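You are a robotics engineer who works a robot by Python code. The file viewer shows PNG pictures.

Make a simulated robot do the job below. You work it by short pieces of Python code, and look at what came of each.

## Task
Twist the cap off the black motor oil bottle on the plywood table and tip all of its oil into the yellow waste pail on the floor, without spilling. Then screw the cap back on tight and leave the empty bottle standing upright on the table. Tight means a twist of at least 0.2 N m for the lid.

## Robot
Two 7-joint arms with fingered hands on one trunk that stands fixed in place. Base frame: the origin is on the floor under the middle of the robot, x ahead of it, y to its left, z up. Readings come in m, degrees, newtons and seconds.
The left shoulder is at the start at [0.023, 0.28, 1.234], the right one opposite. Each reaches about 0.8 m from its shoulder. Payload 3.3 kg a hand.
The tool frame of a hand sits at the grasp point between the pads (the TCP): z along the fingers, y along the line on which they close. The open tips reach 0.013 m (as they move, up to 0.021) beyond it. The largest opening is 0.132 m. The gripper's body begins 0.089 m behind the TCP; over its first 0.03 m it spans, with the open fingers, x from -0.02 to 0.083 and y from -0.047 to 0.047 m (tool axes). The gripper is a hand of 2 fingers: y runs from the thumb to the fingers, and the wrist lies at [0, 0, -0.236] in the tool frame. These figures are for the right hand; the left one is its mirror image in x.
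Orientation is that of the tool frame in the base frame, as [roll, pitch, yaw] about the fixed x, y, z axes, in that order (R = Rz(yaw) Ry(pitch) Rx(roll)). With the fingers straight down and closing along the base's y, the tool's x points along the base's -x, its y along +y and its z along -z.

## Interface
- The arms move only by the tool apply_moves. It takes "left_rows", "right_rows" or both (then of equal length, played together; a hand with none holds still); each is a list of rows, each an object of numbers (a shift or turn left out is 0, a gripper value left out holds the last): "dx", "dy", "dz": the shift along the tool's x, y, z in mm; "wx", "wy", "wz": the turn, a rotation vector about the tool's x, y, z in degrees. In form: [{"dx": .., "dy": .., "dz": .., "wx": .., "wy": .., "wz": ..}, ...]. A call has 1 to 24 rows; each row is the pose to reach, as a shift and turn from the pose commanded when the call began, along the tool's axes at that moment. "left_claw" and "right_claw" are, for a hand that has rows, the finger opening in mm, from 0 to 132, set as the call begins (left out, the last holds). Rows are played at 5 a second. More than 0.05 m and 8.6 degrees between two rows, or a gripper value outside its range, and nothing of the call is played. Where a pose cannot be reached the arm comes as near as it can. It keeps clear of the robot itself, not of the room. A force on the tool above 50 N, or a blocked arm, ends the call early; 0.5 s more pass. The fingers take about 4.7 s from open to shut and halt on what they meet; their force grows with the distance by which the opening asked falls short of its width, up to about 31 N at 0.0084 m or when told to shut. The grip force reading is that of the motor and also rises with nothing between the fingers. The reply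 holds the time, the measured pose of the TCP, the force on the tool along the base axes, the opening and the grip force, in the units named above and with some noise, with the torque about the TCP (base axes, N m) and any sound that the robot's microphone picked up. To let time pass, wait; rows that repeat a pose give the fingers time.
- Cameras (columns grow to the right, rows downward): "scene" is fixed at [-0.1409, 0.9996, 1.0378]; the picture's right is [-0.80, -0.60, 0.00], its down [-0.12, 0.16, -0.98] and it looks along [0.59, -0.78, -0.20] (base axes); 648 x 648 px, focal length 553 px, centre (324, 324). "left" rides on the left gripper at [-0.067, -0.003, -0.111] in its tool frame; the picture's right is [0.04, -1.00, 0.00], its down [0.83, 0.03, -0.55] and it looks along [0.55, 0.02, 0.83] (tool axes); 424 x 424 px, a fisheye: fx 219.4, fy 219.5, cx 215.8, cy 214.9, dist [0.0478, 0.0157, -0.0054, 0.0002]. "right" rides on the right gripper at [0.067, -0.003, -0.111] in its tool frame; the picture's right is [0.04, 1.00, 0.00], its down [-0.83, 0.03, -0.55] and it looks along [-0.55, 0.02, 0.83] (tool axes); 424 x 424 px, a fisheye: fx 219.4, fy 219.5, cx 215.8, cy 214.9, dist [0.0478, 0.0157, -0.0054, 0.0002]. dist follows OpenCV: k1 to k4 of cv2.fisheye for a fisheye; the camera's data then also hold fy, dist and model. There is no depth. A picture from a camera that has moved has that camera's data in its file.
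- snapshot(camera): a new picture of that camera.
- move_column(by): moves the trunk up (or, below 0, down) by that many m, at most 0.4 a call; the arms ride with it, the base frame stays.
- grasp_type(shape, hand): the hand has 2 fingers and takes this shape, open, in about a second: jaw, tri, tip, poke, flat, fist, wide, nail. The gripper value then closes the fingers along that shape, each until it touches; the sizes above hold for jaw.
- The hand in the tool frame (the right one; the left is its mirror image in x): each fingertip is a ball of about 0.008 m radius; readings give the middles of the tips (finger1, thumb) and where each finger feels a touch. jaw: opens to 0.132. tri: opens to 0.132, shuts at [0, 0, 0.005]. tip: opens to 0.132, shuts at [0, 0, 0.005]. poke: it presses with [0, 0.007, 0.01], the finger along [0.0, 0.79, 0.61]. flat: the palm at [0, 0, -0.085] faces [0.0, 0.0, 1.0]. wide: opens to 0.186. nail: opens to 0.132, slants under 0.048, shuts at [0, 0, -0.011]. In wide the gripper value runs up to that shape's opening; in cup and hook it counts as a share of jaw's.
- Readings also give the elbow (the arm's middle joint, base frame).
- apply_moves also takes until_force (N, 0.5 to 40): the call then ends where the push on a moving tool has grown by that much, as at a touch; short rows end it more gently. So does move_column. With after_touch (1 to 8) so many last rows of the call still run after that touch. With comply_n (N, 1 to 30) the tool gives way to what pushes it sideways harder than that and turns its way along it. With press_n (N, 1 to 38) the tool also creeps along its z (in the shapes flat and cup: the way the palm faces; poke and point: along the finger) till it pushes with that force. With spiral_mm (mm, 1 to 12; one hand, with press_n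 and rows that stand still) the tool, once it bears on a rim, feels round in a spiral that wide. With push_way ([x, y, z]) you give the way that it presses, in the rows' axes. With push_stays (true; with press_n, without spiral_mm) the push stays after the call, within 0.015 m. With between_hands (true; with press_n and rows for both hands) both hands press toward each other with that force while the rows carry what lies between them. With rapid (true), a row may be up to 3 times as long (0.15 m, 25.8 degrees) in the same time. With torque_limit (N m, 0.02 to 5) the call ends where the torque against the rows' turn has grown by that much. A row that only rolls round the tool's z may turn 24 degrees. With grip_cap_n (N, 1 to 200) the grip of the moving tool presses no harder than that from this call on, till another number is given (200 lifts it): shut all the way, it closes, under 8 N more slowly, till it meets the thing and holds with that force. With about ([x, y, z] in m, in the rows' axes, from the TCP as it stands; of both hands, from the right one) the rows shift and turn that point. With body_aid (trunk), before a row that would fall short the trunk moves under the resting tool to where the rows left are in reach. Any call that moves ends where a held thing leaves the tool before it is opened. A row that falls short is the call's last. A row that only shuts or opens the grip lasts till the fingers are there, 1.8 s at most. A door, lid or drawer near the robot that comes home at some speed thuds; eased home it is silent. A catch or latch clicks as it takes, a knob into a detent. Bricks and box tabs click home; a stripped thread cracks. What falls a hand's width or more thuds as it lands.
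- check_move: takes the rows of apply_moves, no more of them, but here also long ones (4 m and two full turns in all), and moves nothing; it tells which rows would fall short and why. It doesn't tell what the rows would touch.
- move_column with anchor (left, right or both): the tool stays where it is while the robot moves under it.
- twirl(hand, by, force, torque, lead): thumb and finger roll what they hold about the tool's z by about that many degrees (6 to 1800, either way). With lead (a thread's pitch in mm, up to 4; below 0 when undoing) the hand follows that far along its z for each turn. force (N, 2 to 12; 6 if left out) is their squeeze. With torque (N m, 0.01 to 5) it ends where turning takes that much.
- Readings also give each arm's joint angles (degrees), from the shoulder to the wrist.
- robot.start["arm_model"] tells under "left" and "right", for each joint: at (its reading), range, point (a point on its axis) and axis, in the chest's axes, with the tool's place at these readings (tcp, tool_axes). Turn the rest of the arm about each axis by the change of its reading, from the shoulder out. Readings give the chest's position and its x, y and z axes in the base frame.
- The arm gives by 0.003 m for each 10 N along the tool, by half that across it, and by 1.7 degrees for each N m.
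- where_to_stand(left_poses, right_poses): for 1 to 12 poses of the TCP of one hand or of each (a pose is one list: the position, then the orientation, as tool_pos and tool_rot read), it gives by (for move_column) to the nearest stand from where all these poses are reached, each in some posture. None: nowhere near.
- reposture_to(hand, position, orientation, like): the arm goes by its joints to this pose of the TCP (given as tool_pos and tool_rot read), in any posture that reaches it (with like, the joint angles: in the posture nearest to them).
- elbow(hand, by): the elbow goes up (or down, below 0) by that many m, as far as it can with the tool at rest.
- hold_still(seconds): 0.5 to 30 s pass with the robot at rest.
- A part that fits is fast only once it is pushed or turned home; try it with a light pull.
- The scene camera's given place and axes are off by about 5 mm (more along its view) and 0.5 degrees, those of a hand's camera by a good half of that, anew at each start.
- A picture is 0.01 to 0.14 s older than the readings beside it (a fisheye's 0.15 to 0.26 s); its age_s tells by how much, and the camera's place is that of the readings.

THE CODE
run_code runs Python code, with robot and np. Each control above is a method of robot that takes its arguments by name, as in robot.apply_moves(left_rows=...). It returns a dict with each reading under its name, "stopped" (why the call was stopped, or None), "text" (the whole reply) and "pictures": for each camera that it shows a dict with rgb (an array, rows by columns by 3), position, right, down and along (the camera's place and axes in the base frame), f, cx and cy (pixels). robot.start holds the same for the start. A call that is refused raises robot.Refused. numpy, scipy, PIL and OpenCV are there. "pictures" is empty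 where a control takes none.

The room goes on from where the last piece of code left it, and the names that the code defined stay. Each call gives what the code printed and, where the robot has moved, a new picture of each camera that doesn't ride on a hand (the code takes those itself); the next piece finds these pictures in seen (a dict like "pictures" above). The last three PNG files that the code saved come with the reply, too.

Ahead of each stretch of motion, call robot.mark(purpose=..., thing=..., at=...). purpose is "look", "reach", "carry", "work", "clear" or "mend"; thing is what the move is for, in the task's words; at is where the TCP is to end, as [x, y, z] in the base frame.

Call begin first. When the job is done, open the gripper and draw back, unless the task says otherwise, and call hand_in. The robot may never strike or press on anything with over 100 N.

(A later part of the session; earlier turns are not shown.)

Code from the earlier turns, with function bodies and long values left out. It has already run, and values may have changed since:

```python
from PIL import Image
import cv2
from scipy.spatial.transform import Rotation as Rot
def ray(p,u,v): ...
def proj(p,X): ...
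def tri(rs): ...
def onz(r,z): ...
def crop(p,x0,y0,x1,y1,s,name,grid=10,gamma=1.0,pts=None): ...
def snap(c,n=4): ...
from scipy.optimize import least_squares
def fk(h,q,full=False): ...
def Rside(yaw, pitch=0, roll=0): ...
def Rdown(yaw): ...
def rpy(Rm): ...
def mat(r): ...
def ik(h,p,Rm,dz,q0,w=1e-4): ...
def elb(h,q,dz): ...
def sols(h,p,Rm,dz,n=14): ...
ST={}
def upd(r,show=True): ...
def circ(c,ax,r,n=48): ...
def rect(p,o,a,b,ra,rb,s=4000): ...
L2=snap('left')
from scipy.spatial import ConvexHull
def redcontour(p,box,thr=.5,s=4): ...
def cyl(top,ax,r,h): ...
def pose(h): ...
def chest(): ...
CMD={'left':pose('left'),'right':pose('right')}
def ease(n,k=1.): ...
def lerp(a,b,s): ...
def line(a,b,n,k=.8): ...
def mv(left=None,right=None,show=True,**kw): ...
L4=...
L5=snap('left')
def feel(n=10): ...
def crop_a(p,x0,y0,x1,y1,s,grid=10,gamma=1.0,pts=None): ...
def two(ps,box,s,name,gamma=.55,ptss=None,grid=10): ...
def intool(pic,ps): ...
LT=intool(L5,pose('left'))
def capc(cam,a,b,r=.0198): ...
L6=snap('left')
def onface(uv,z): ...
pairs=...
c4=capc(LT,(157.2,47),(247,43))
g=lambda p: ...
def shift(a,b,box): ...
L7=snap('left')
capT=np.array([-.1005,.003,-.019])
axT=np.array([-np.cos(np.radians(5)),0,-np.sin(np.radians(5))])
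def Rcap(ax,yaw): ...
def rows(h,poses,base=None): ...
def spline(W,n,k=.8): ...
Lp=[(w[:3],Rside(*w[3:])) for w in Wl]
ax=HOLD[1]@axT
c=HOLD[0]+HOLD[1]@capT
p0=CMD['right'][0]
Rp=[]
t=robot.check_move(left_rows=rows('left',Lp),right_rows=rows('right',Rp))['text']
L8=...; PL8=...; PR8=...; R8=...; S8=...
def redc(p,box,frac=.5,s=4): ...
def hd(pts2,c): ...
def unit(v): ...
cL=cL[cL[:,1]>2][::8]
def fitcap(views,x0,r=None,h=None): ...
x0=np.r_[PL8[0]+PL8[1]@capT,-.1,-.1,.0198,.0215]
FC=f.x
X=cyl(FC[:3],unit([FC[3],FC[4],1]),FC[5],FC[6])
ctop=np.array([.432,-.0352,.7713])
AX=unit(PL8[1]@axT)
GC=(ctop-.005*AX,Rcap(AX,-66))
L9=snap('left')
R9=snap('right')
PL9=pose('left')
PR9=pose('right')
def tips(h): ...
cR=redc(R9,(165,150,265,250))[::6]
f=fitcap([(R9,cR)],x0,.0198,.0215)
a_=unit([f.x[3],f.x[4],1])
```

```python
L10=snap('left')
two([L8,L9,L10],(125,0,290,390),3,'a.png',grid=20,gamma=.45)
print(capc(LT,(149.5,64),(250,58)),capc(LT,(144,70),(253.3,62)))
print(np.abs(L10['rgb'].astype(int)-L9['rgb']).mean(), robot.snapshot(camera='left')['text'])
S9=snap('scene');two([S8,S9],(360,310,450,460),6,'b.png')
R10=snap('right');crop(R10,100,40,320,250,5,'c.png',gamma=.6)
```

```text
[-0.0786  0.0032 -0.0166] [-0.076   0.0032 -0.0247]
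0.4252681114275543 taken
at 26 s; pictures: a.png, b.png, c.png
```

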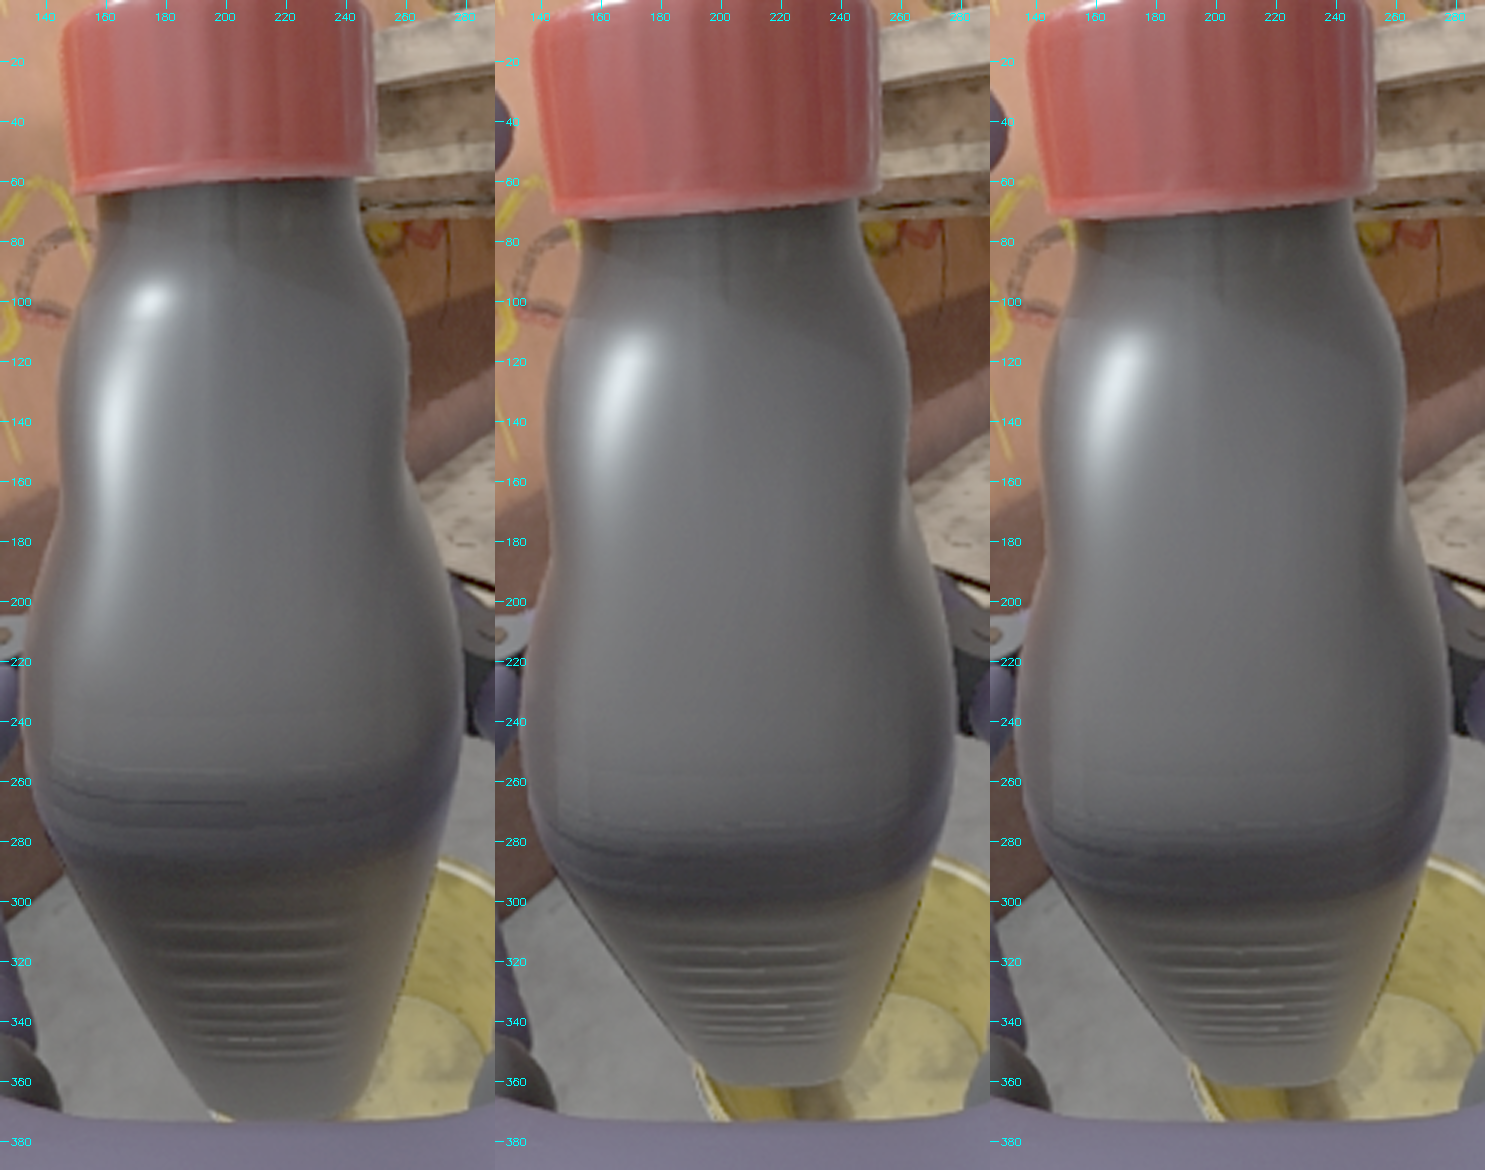

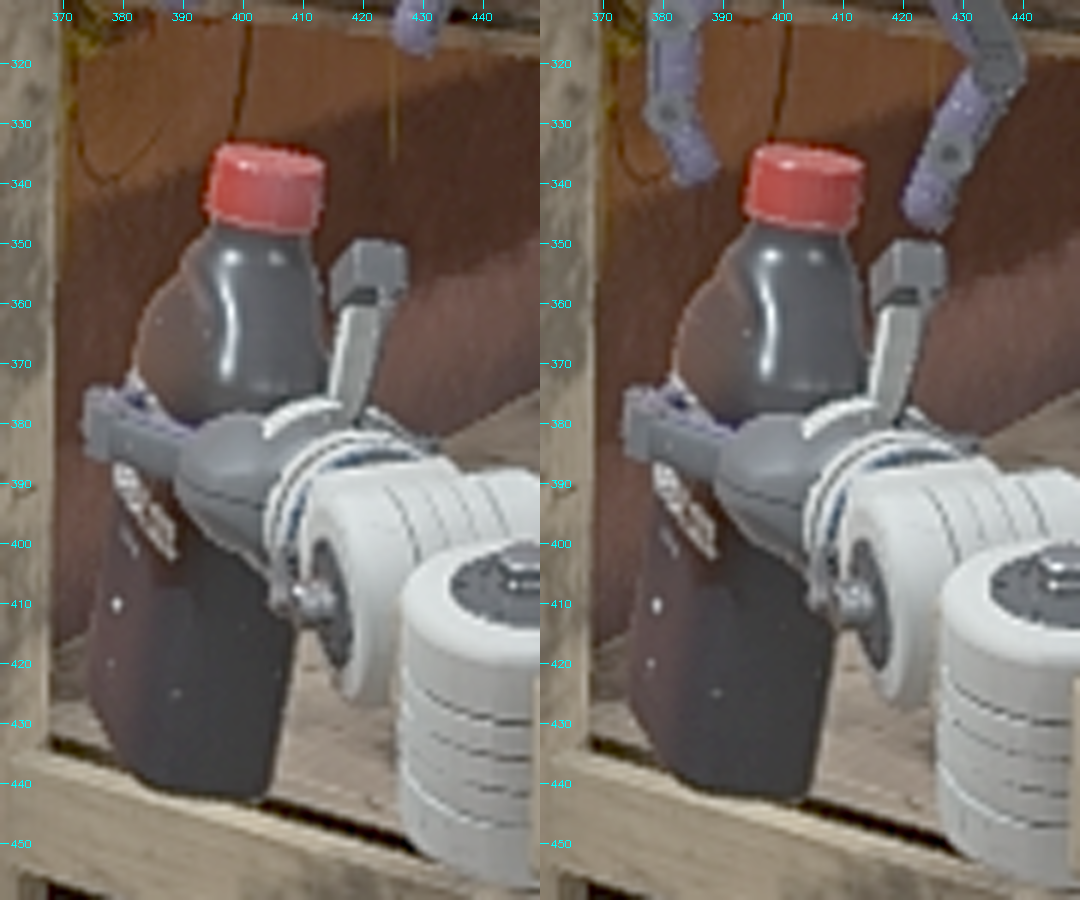

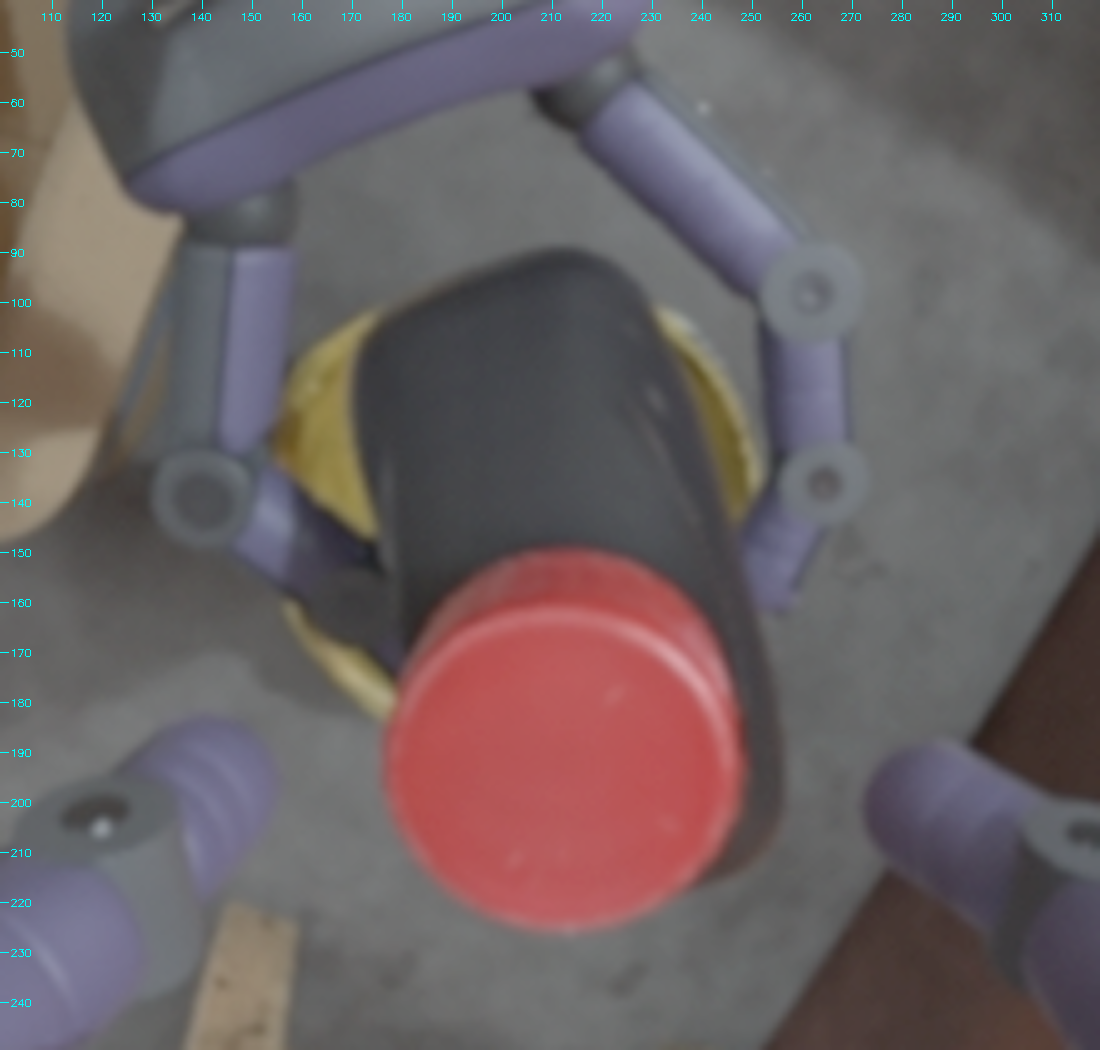

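```python
def fitb(c5,gro):
    def res(x):
        Rm=Rot.from_rotvec([0,x[0],0]).as_matrix(); piv=np.array([0,0,.004]); T=lambda X:Rm@(X-piv)+piv+[x[1],0,x[2]]
        o=[(proj(LT,T(onface(pairs[i+1][0],pairs[i+1][2])))[0,1]-gro[i]) for i in range(4)]
        return np.r_[o,(T(c4)-c5)[[0,2]]*1500]
    f=least_squares(res,[0.1,0,0]);return np.degrees(f.x[0]),f.x[1:],f.fun
def prof(p,u0=200,u1=225,v0=295,v1=372):
    a=g(p)[v0:v1,u0:u1].mean(1); from scipy.signal import find_peaks
    k,_=find_peaks(a,prominence=.5); return [round(v0+i+.5*(a[i-1]-a[i+1])/(a[i-1]-2*a[i]+a[i+1]),1) for i in k]
for p_ in(L4,L5,L6,L7,L8,L10): print([float(v) for v in prof(p_)])
c9=capc(LT,(144,70),(253.3,62))
print(fitb(c9,[346.3,343,339.3,335]))
print('cap top from left',PL9[0]+PL9[1]@(c9+.0215*np.array([-np.cos(.19),0,-np.sin(.19)])))
def ballc(cam,pts,r):
    ds=np.array([ray(cam,*q)[1] for q in pts]); n=np.linalg.lstsq(ds,np.ones(len(ds)),rcond=None)[0]; c=1/np.linalg.norm(n)
    return cam['position']+n*c*r/np.sqrt(1-c*c)
RT=intool(R10,PR9);print({k:RT[k] for k in('position','right','down','along')})
a=tri([ray(R10,142.5,195.5),ray(L10,321,22)]);b=tri([ray(R10,285.5,200.5),ray(L10,113.5,43.5)])
print(PR9[1].T@(a[0]-PR9[0]),a[1],PR9[1].T@(b[0]-PR9[0]),b[1])
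```

```text
[304.9, 316.3, 325.7, 333.9, 341.2, 365.5]
[300.0, 310.1, 319.1, 328.5, 335.1, 340.9, 345.2, 350.0, 370.2]
[301.4, 311.1, 320.0, 328.9, 335.1, 340.7, 345.1, 349.2, 369.2]
[300.8, 309.8, 319.0, 328.4, 335.1, 340.9, 345.3, 350.0]
[297.9, 308.6, 318.1, 328.0, 335.1, 341.0, 346.0, 350.9]
[308.9, 316.1, 323.1, 329.9, 335.0, 339.1, 342.7, 345.9, 361.1]
(np.float64(-9.89041807623297), array([ 0.0086, -0.006 ]), array([ 0.3863,  0.0894, -0.2671, -0.2468,  0.0694, -0.1035]))
cap top from left [ 0.4248 -0.027   0.769 ]
{'position': array([ 0.0667, -0.0028, -0.1117]), 'right': array([ 0.0426,  0.9991, -0.0001]), 'down': array([-0.8318,  0.0354, -0.5539]), 'along': array([-0.5533,  0.0236,  0.8326])}
[ 0.0024 -0.0447  0.0038] [0.0006091072155620155, 0.0006091072155620589] [0.0018 0.0433 0.0044] [0.0005834602107621003, 0.000583460210762137]
at 26 s; pictures: none, as the robot has not moved
```

```python
def axL(deg): return np.array([-np.cos(np.radians(deg)),0,-np.sin(np.radians(deg))])
def sync():
    for h in('left','right'): CMD[h]=pose(h)
def brief():
    for h in('left','right'):
        print(h,ST[h+'_tool_pos'],ST[h+'_tool_rot'],'F',ST[h+'_wrist_force'],'M',ST[h+'_moment'],'w',ST[h+'_width'],ST[h+'_grasp_force'],'j7',ST[h+'_joint angles'][6])
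sync()
AX=unit(PL9[1]@axL(10)); ctop=PR9[0]+PR9[1]@np.array([.0075,-.002,-.0052])
GC=(ctop-.005*AX,Rcap(AX,-66))
robot.mark(purpose='reach',thing='cap',at=[float(v) for v in GC[0]])
r=mv(right=line(CMD['right'],GC,3),right_claw=50,show=False);brief()
def look(n=3):
    global Ln,Rn,PL,PR
    Ln=snap('left',n);Rn=snap('right',n);PL=pose('left');PR=pose('right')
def capR():
    cR=redc(Rn,(160,140,270,260))[::6]; q=intool(Rn,PR)
    def res(x): return np.r_[hd(proj(q,cyl(x[:3],unit([x[3],x[4],-1]),.0198,.0215)),cR)]
    f=least_squares(res,[0,0,-.005,0,0],loss='soft_l1',f_scale=.5,x_scale=[.001]*3+[.01,.01]); return f.x,f.fun.std()
look();print(capR(),[float(v) for v in prof(Ln)])
x,_=capR()
if abs(x[0]-.002)<.0025 and abs(x[1])<.003:
    r=mv(right=[CMD['right']]*3,right_claw=0)
    look();print(capR(),[float(v) for v in prof(Ln)])
crop(Rn,110,80,320,260,5,'a.png',gamma=.7);crop(Ln,0,0,424,424,2,'b.png',gamma=.6,grid=50)
```

```text
left [0.4463, -0.0341, 0.6701] [122.7, 80.7, 77.5] F [0.1, -0.5, -2.9] M [0.02, 0.06, 0.02] w 0.0515 31.1 j7 77.7
right [0.4289, -0.0279, 0.7681] [171.2, 2.1, 114.2] F [0.6, 0.7, 0.4] M [0.01, -0.04, 0.04] w 0.0435 0.1 j7 159.5
(array([ 0.0005, -0.0005, -0.003 , -0.0244,  0.0061]), np.float64(0.5001693669800484)) [308.5, 315.9, 323.0, 329.9, 335.0, 339.1, 342.8, 346.1, 361.2]
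t: 29.0
left_tool_pos: [0.4461, -0.0341, 0.6702]
left_tool_rot: [122.5, 80.6, 77.4]
left_wrist_force: [-0.2, -0.5, -2.4]
left_mean force: [-0.64, -0.29, -2.3]
left_moment: [0.01, -0.06, 0.02]
left_width: 0.0515
left_grasp_force: 31.0
left_shape: jaw
left_fingertips: [[0.0, 0.0348, 0.0051], [0.0003, -0.0313, 0.0042]]
left_touch: [[0.0004, 0.0307, 0.0045], [-0.0003, -0.0255, 0.0049]]
left_joint angles: [0.2, -5.6, -18.6, 100.7, -26.5, -13.2, 77.6]
left_elbow: [0.0413, 0.2425, 0.6922]
right_tool_pos: [0.4289, -0.0278, 0.7678]
right_tool_rot: [171.2, 2.1, 114.2]
right_wrist_force: [0.3, 0.4, 1.3]
right_mean force: [0.47, 0.42, 0.0]
right_moment: [0.01, 0.02, 0.02]
right_width: 0.0315
right_grasp_force: 14.2
right_shape: jaw
right_fingertips: [[-0.0001, 0.023, 0.0048], [0.0, -0.0248, 0.0035]]
right_touch: [[-0.0024, 0.0194, 0.0053], [-0.002, -0.0181, 0.0043]]
right_joint angles: [126.6, -5.2, -110.0, 87.4, -67.0, 20.6, 159.5]
right_elbow: [0.3043, -0.2252, 1.115]
right joints allow a turn about the tool's z of: [20.0, -190.0]
trunk travel left (down, up): [-0.266, 0.495]
chest position: [0.0314, -0.0, 0.9844]
chest axes: [[0.9908, 0.0, -0.1354], [0.0, 1.0, -0.0003], [0.1354, 0.0003, 0.9908]]
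(array([-0.007 ,  0.0009, -0.0036, -0.0398, -0.0127]), np.float64(1.283680987539824)) [299.9, 310.0, 319.1, 328.5, 335.1, 340.8, 345.2, 350.0]
at 29 s; pictures: scene, a.png, b.png
```

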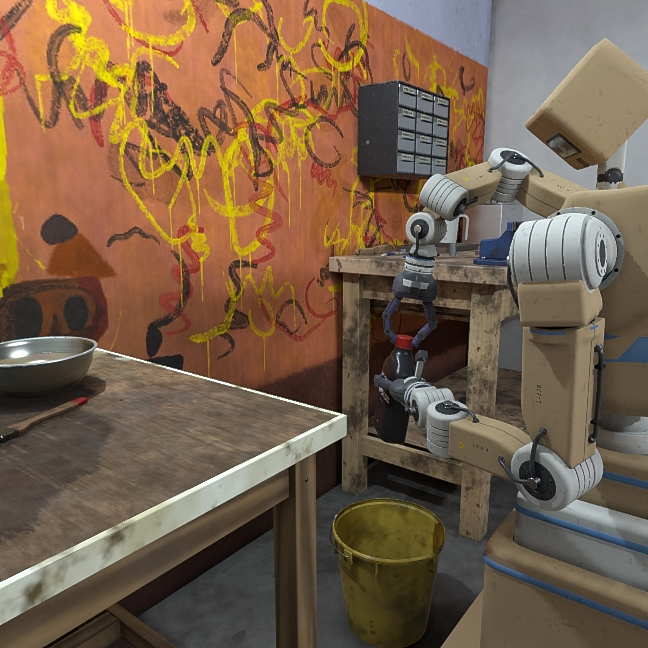

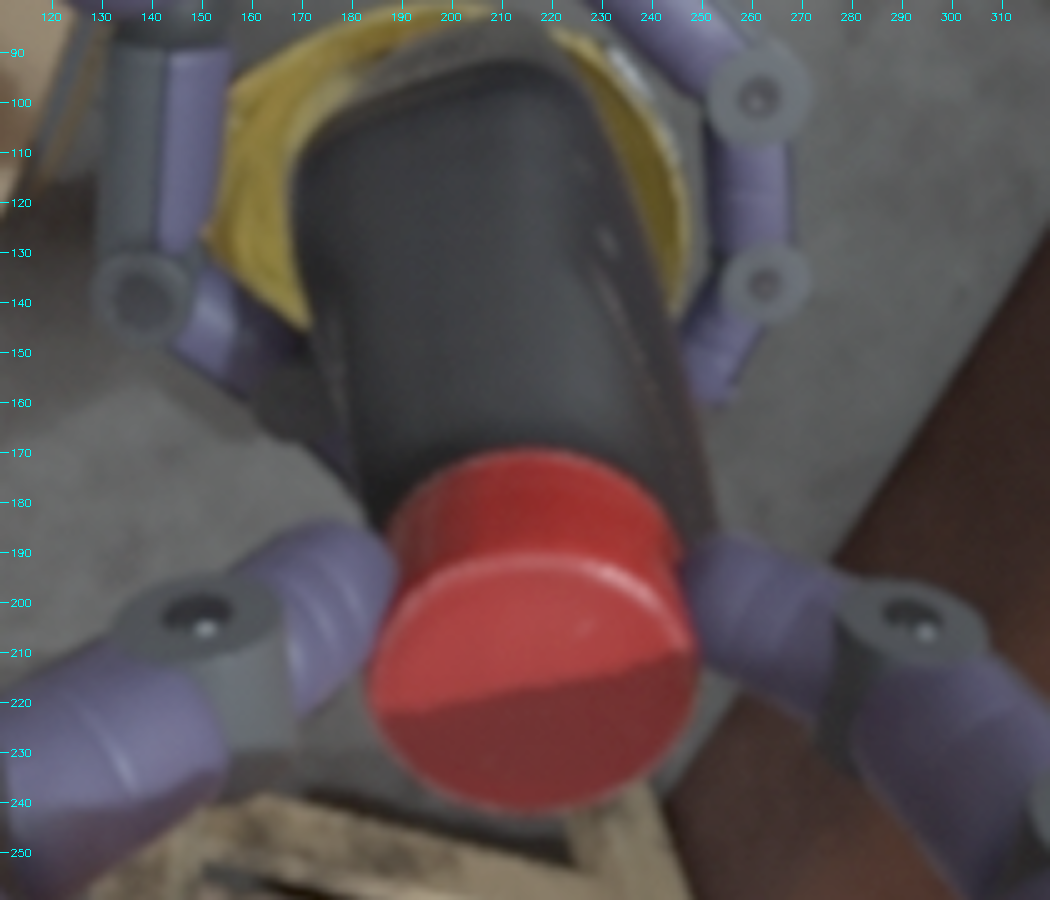

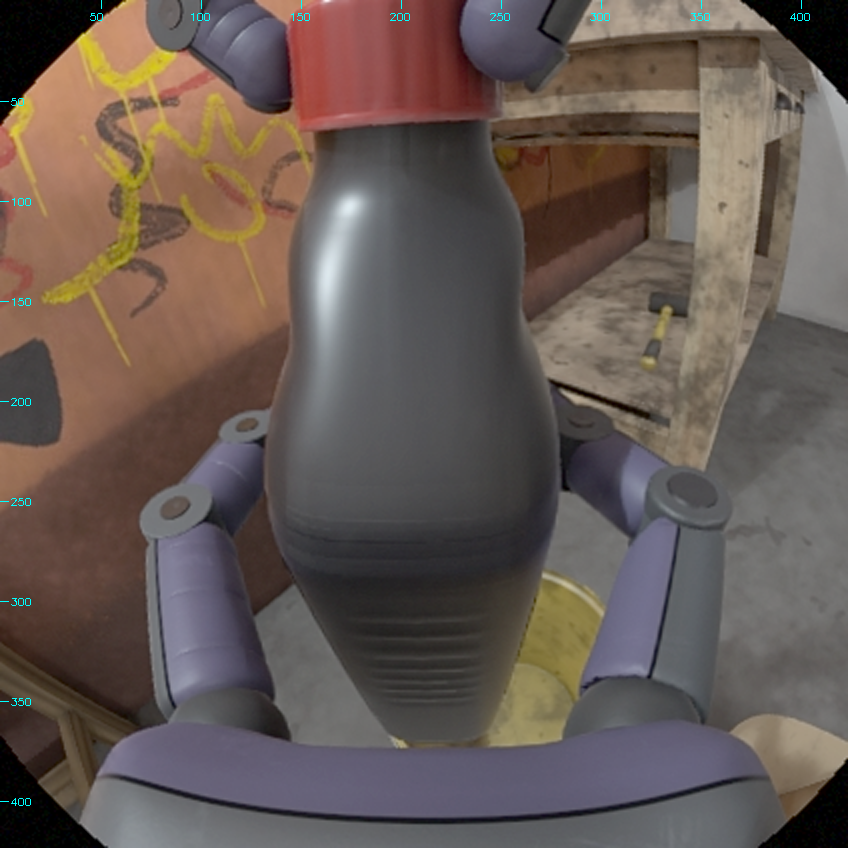

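```python
La,Ra=Ln,Rn
r=upd(robot.hold_still(seconds=1.0))
look();print(capR(),[float(v) for v in prof(Ln)])
two([Ra,Rn],(150,140,280,260),5,'a.png');two([La,Ln],(100,0,300,110),4,'b.png')
```

```text
t: 30.0
left_tool_pos: [0.4462, -0.034, 0.6703]
left_tool_rot: [122.4, 80.6, 77.2]
left_wrist_force: [-0.1, -0.7, -1.1]
left_mean force: [-0.61, -1.0, -2.2]
left_moment: [0.04, -0.04, 0.02]
left_width: 0.0515
left_grasp_force: 31.0
left_shape: jaw
left_fingertips: [[0.0, 0.0348, 0.0051], [0.0003, -0.0313, 0.0042]]
left_touch: [[-0.0002, 0.0317, 0.0039], [-0.0003, -0.0261, 0.004]]
left_joint angles: [0.2, -5.5, -18.6, 100.7, -26.6, -13.2, 77.6]
left_elbow: [0.0413, 0.2425, 0.6922]
right_tool_pos: [0.4289, -0.0278, 0.7679]
right_tool_rot: [171.1, 2.0, 114.1]
right_wrist_force: [1.6, 0.5, -1.3]
right_mean force: [0.7, 0.65, -0.03]
right_moment: [0.04, 0.01, 0.01]
right_width: 0.0315
right_grasp_force: 20.0
right_shape: jaw
right_fingertips: [[-0.0001, 0.023, 0.0048], [-0.0001, -0.0222, 0.0044]]
right_touch: [[-0.0018, 0.0184, 0.0051], [-0.0012, -0.0181, 0.0041]]
right_joint angles: [126.6, -5.3, -110.1, 87.4, -67.1, 20.7, 159.5]
right_elbow: [0.3043, -0.2252, 1.115]
trunk travel left (down, up): [-0.266, 0.495]
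chest position: [0.0314, -0.0, 0.9844]
chest axes: [[0.9908, 0.0, -0.1354], [0.0, 1.0, -0.0003], [0.1354, 0.0003, 0.9908]]
(array([-0.0066,  0.0007, -0.0034, -0.0402,  0.0049]), np.float64(1.2196359571705009)) [300.4, 310.7, 319.4, 328.7, 335.1, 340.8, 345.1, 349.7]
at 30 s; pictures: scene, a.png, b.png
```

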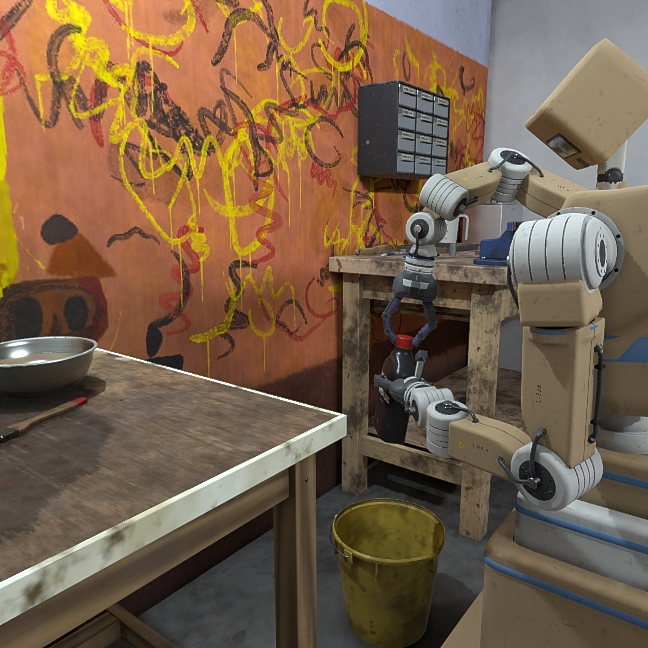

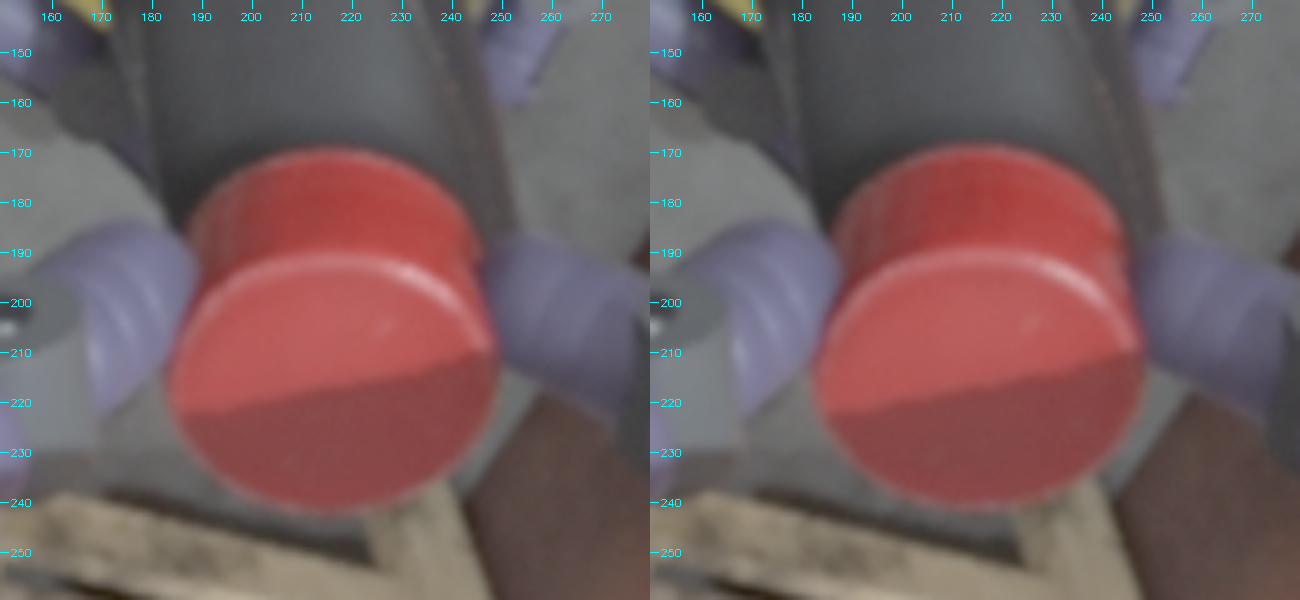

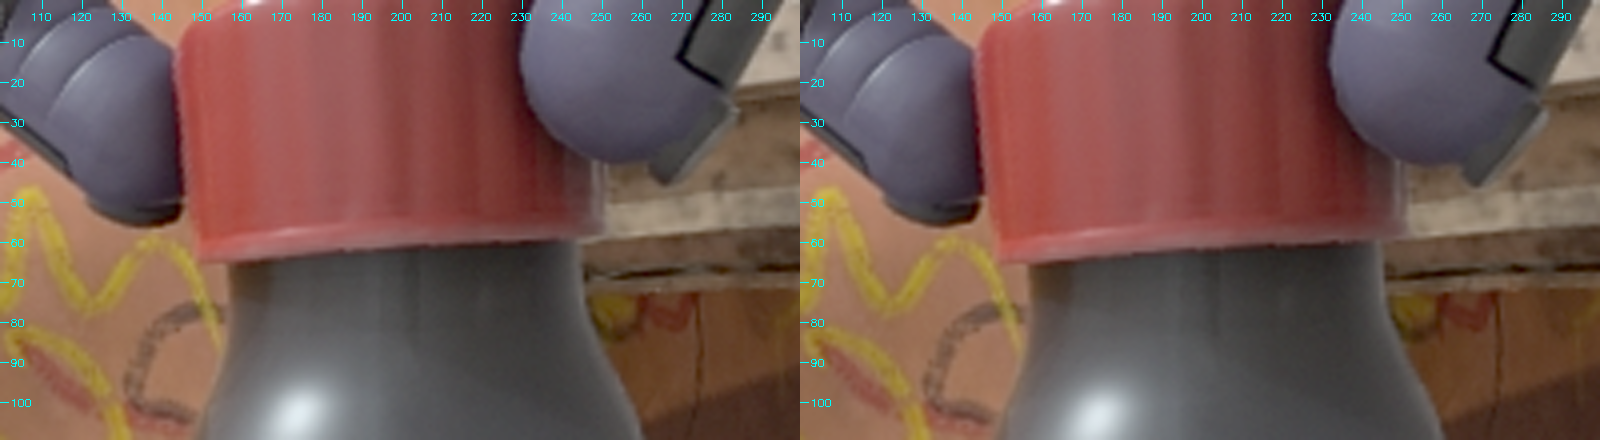

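```python
ey,ez=PL9[1][:,1],PL9[1][:,2]
Image.fromarray(rect(R10,PL9[0]-.003*PL9[1][:,0],-ey,ez,(-.09,.09),(-.13,.07),5500)).save('a.png')
Image.fromarray(rect(R8,PL8[0]-.003*PL8[1][:,0],-ey,ez,(-.09,.09),(-.13,.07),5500)).save('b.png')
Image.fromarray(rect(L2,np.array([0.4522, 0.5587, 0.8778]),-Rside(-38)[:,1],Rside(-38)[:,2],(-.1,.1),(-.11,.03),5500)).save('c.png')
```

```text
at 30 s; pictures: a.png, b.png, c.png
```

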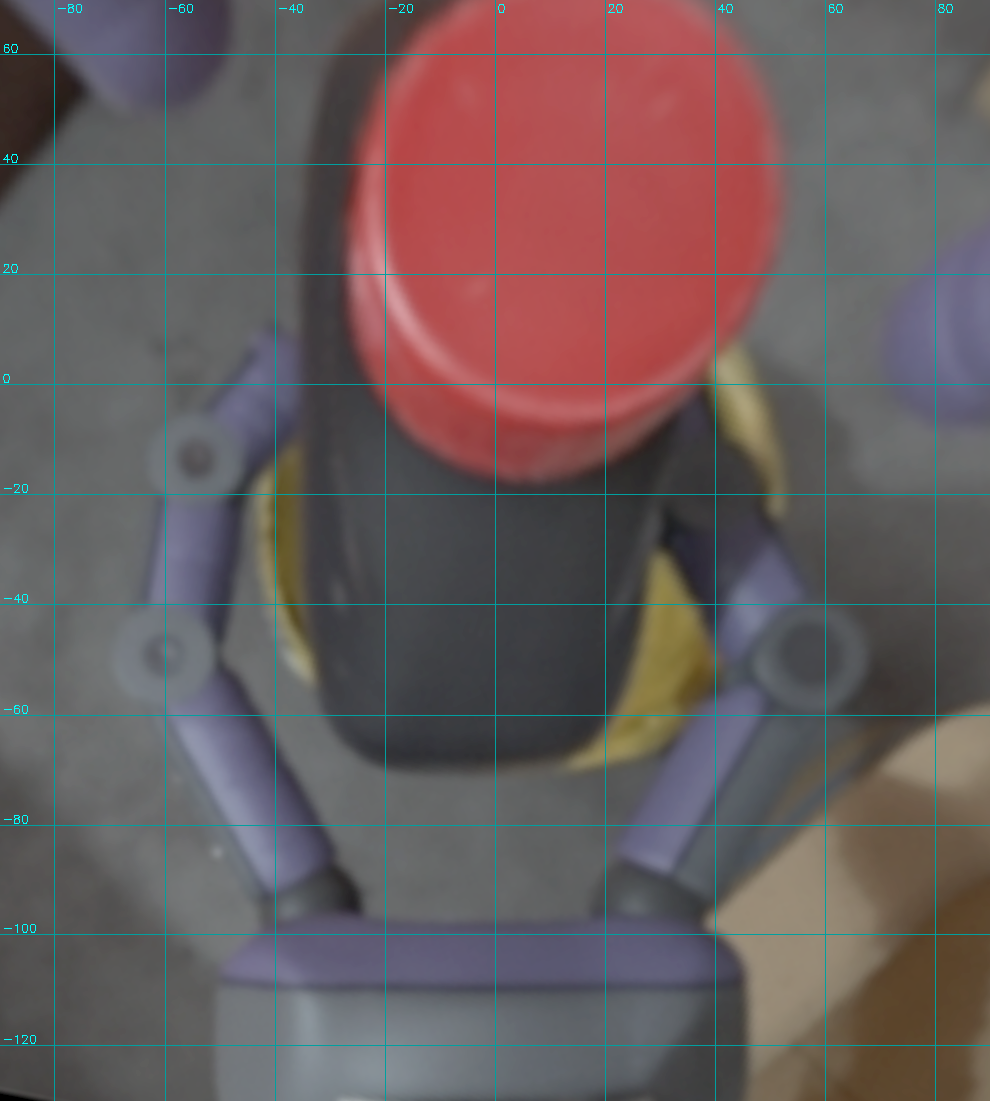

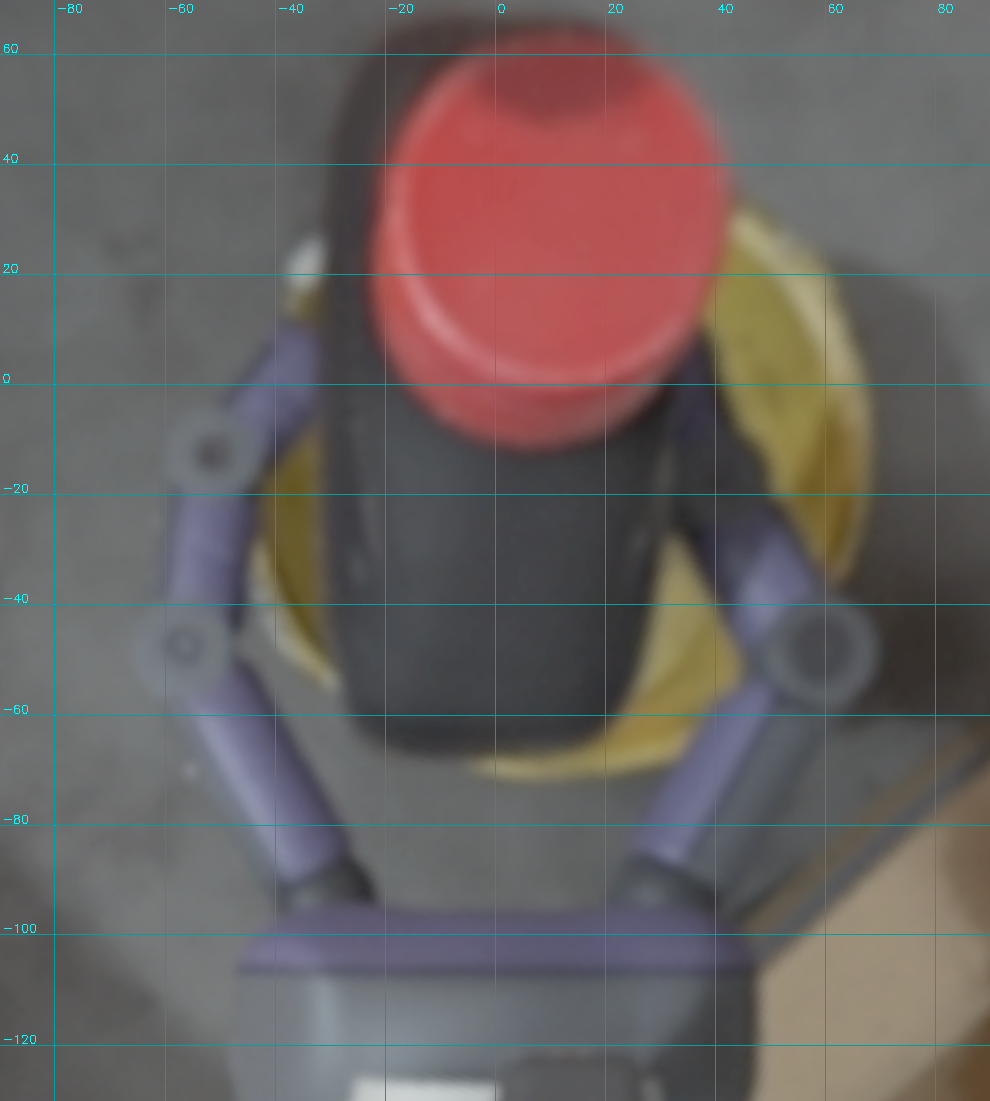

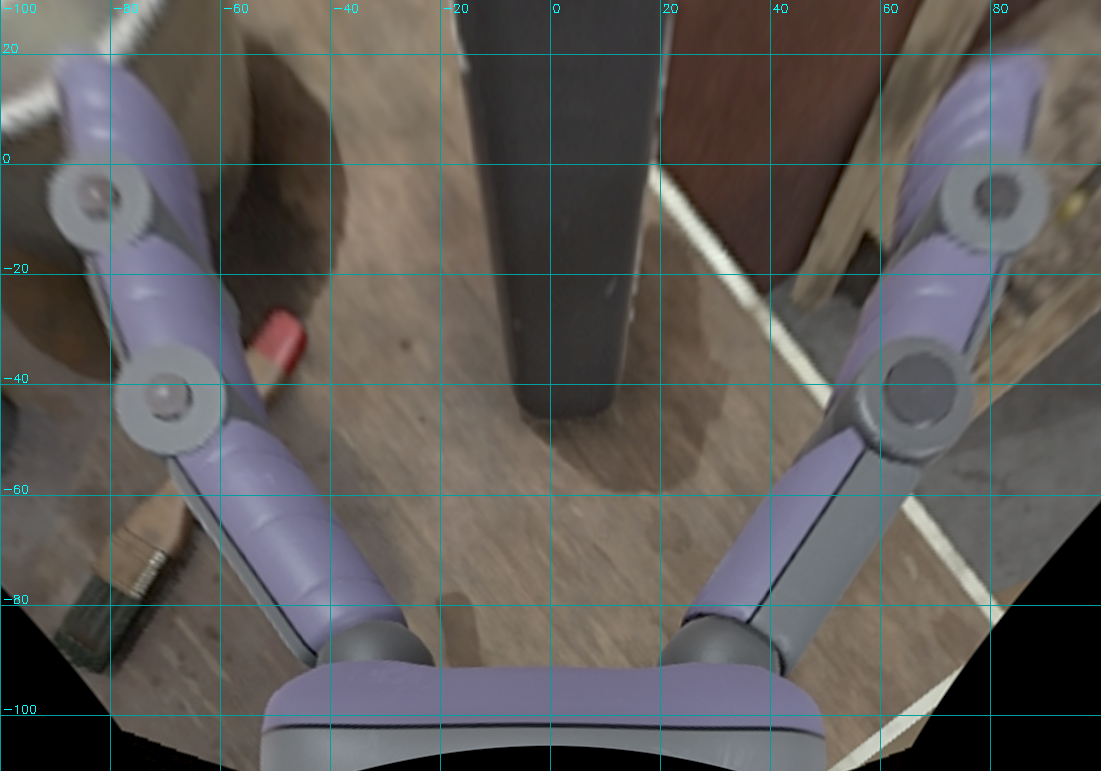

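```python
import time
robot.mark(purpose='mend',thing='cap',at=[float(v) for v in CMD['right'][0]])
r=mv(right=[CMD['right']],right_claw=56,show=False);print(ST['t'],ST['right_width'])
def ang(p):
    q=prof(p); return [float(v) for v in q[1:3]+q[-3:]]
for i in range(4):
    p_=robot.snapshot(camera='left')['pictures']['left'];print(p_['age_s'],ang(p_));time.sleep(.1)
for d in(.5,.6,.5):
    r=upd(robot.hold_still(seconds=d),False);print(ST['t'],ST['left_mean force'])
    for i in range(2):
        p_=robot.snapshot(camera='left')['pictures']['left'];print(p_['age_s'],ang(p_));time.sleep(.1)
look();crop(Ln,0,0,424,424,2,'b.png',gamma=.6,grid=50)
```

```text
31.2 0.0566
0.18 [310.9, 320.0, 340.8, 345.1, 349.3]
0.18 [310.9, 320.0, 340.8, 345.1, 349.3]
0.18 [310.9, 320.0, 340.8, 345.1, 349.3]
0.18 [310.9, 320.0, 340.8, 345.1, 349.3]
31.8 [-0.05, 0.44, -2.59]
0.189 [311.9, 320.3, 340.3, 344.6, 349.0]
0.189 [311.9, 320.3, 340.3, 344.6, 349.0]
32.4 [-0.17, 0.0, -2.87]
0.188 [311.0, 320.0, 340.7, 345.1, 349.3]
0.188 [311.0, 320.0, 340.8, 345.1, 349.3]
32.9 [0.17, -0.4, -3.29]
0.197 [312.4, 320.9, 340.2, 344.3, 348.4]
0.197 [312.4, 320.8, 340.3, 344.3, 348.4]
at 33 s; pictures: scene, b.png
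```

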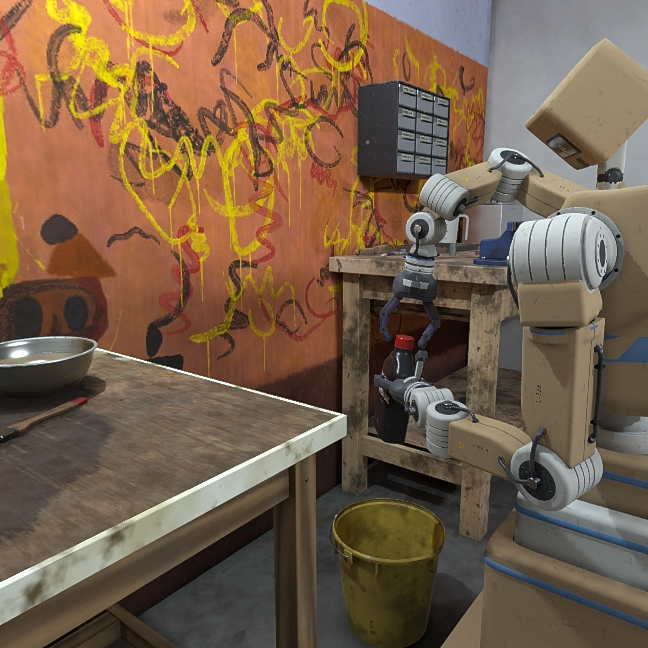

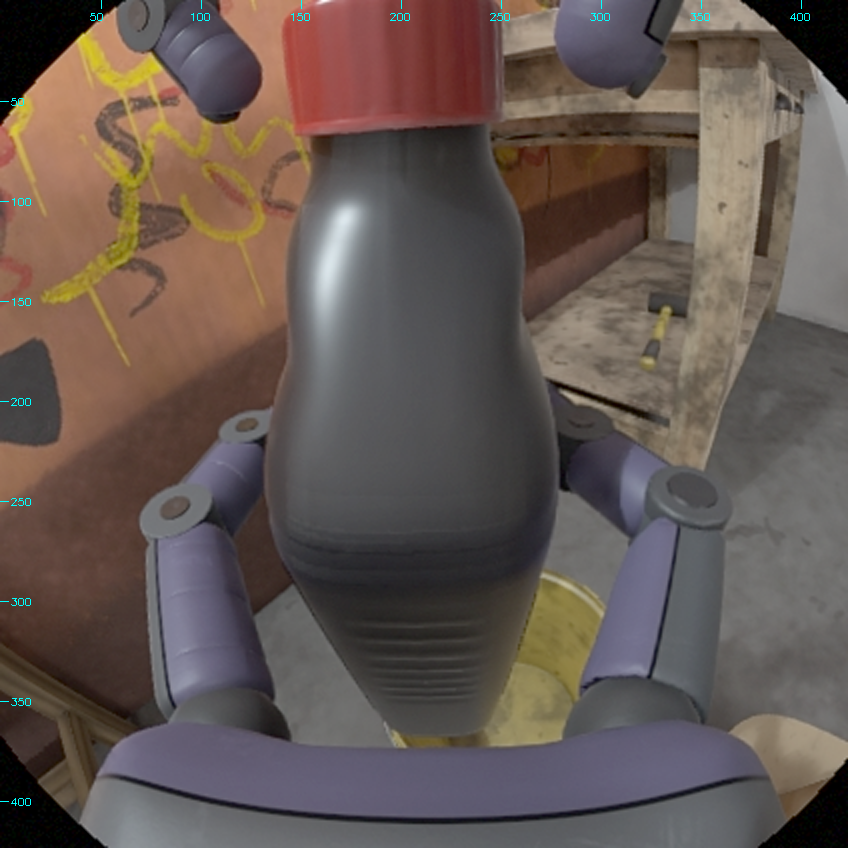

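```python
for d in(.8,.7,.9):
    r=upd(robot.hold_still(seconds=d),False);print(ST['t'],ST['left_mean force'],ST['left_touch'],ST['left_fingertips'])
    p_=snap('left',2);print(p_['age_s'],ang(p_))
```

```text
33.7 [0.08, 0.28, -3.03] [[0.001, 0.0308, 0.0037], [-0.0005, -0.0263, 0.0048]] [[0.0, 0.0348, 0.0051], [0.0003, -0.0313, 0.0042]]
0.196 [311.5, 320.1, 340.7, 345.0, 349.2]
34.4 [0.09, -0.19, -2.56] [[0.0005, 0.0305, 0.004], [-0.0003, -0.0256, 0.0034]] [[0.0, 0.0348, 0.0051], [0.0003, -0.0313, 0.0042]]
0.195 [311.8, 320.2, 340.5, 344.8, 349.1]
35.3 [0.21, -0.09, -2.93] [[-0.0004, 0.031, 0.0043], [-0.0008, -0.0255, 0.0042]] [[0.0, 0.0348, 0.0051], [0.0003, -0.0313, 0.0042]]
0.194 [312.0, 320.6, 340.3, 344.4, 348.8]
at 35 s; pictures: scene
```

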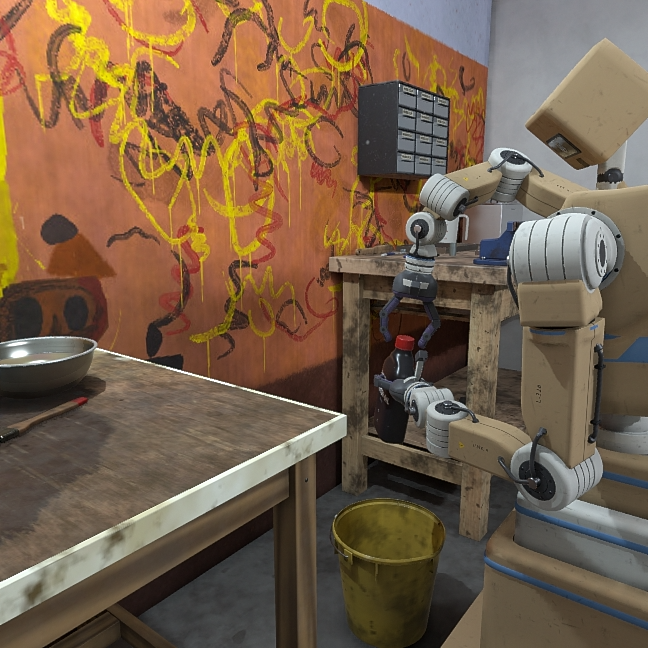

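```python
look();print(capR())
sync();p,Rm=CMD['left']; R2=Rm@Rot.from_euler('y',-5,degrees=True).as_matrix(); piv=np.array([0,0,.004])
print(R2[:,2])
robot.mark(purpose='mend',thing='black motor oil bottle',at=[float(v) for v in p])
r=mv(left=line(CMD['left'],(p+Rm@piv-R2@piv,R2),5,1),show=False);brief()
look();print(capR(),ang(Ln))
crop(Rn,110,80,320,260,5,'a.png',gamma=.7)
```

```text
(array([-0.0048,  0.0016, -0.0036, -0.0567,  0.0319]), np.float64(0.598619528310167))
[ 0.7017 -0.7125 -0.001 ]
left [0.4462, -0.0322, 0.6706] [92.2, 81.9, 46.3] F [-0.2, 0.4, -2.4] M [0.02, 0.06, 0.02] w 0.0515 31.0 j7 77.0
right [0.4289, -0.028, 0.7681] [171.2, 2.1, 114.1] F [0.5, 0.9, -0.2] M [-0.04, 0.02, -0.05] w 0.0566 0.0 j7 159.5
(array([ 0.0061, -0.0025, -0.0026,  0.0255, -0.0311]), np.float64(0.43406368604241985)) [315.2, 322.4, 343.1, 346.3, 362.2]
at 36 s; pictures: scene, a.png
```

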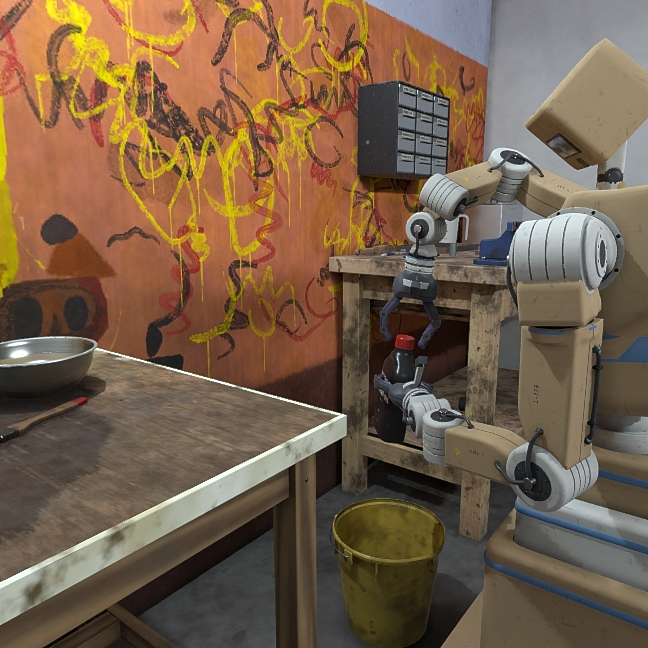

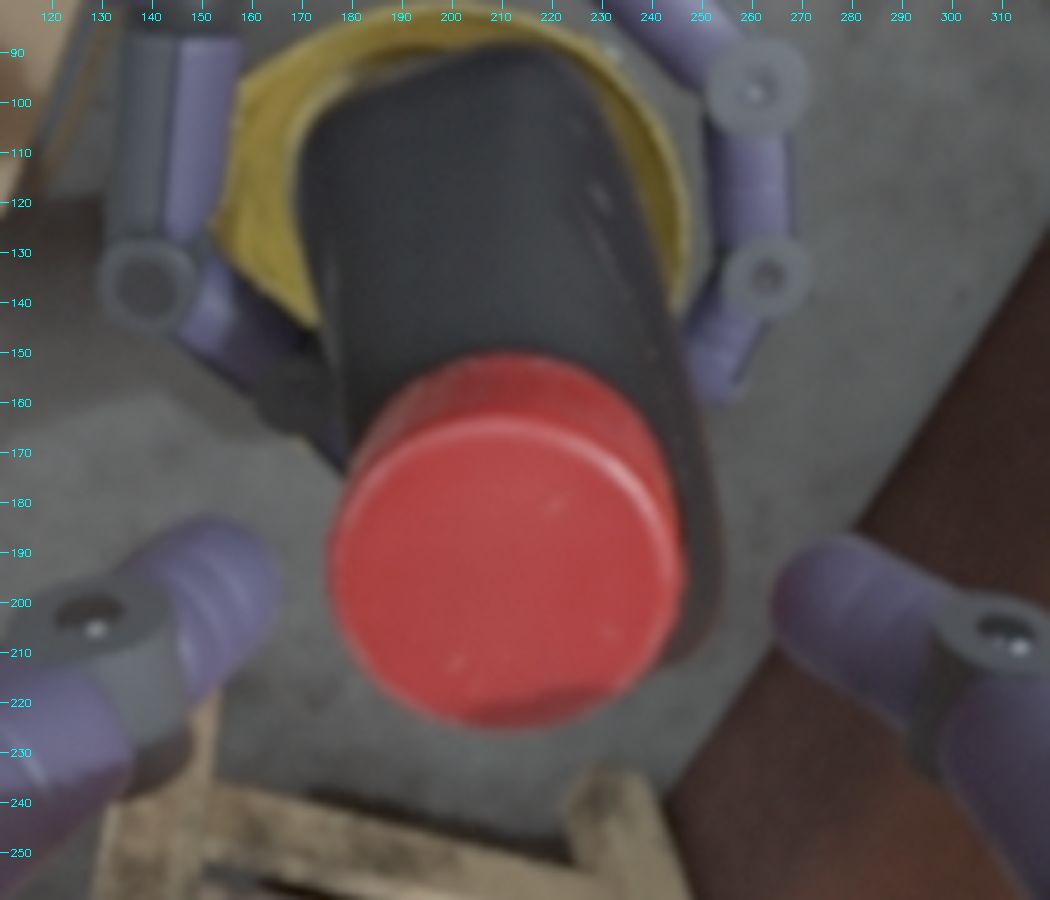

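```python
sync();p,Rm=CMD['right']
tg=(p+Rm@np.array([.001,-.0015,.002]),Rm)
robot.mark(purpose='reach',thing='cap',at=[float(v) for v in tg[0]])
r=mv(right=[tg]*8,right_claw=0)
look();print(capR(),ang(Ln))
crop(Rn,110,80,320,260,5,'a.png',gamma=.7);crop(Ln,80,0,330,120,4,'b.png',gamma=.6)
```

```text
t: 38.2
left_tool_pos: [0.4469, -0.0329, 0.6712]
left_tool_rot: [92.2, 82.0, 46.4]
left_wrist_force: [-0.9, 0.7, -2.4]
left_mean force: [-0.27, 0.5, -2.39]
left_moment: [-0.06, 0.05, 0.03]
left_width: 0.0515
left_grasp_force: 30.6
left_shape: jaw
left_fingertips: [[0.0, 0.0348, 0.0051], [0.0003, -0.0313, 0.0042]]
left_touch: [[0.0001, 0.0312, 0.0046], [0.0004, -0.0251, 0.0048]]
left_joint angles: [0.8, -4.6, -17.9, 96.7, -28.2, -4.7, 77.1]
left_elbow: [0.0424, 0.2467, 0.6929]
right_tool_pos: [0.428, -0.0275, 0.7655]
right_tool_rot: [171.1, 2.1, 114.0]
right_wrist_force: [-0.5, 0.5, 0.5]
right_mean force: [-0.06, -0.18, -0.19]
right_moment: [0.01, -0.03, -0.07]
right_width: 0.0338
right_grasp_force: 31.3
right_shape: jaw
right_fingertips: [[-0.0001, 0.0236, 0.0047], [-0.0004, -0.0255, 0.0038]]
right_touch: [[0.0006, 0.019, 0.0049], [-0.0008, -0.0191, 0.0034]]
right_joint angles: [126.3, -5.3, -110.0, 87.8, -67.0, 20.1, 160.1]
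right_elbow: [0.3039, -0.2288, 1.1121]
right joints allow a turn about the tool's z of: [20.0, -190.0]
trunk travel left (down, up): [-0.266, 0.495]
chest position: [0.0314, -0.0, 0.9844]
chest axes: [[0.9908, 0.0, -0.1354], [0.0, 1.0, -0.0003], [0.1354, 0.0003, 0.9908]]
(array([ 0.003 ,  0.0001, -0.0072, -0.0131, -0.0003]), np.float64(0.5372160328486383)) [312.6, 320.9, 344.4, 348.8, 367.1]
at 38 s; pictures: scene, a.png, b.png
```

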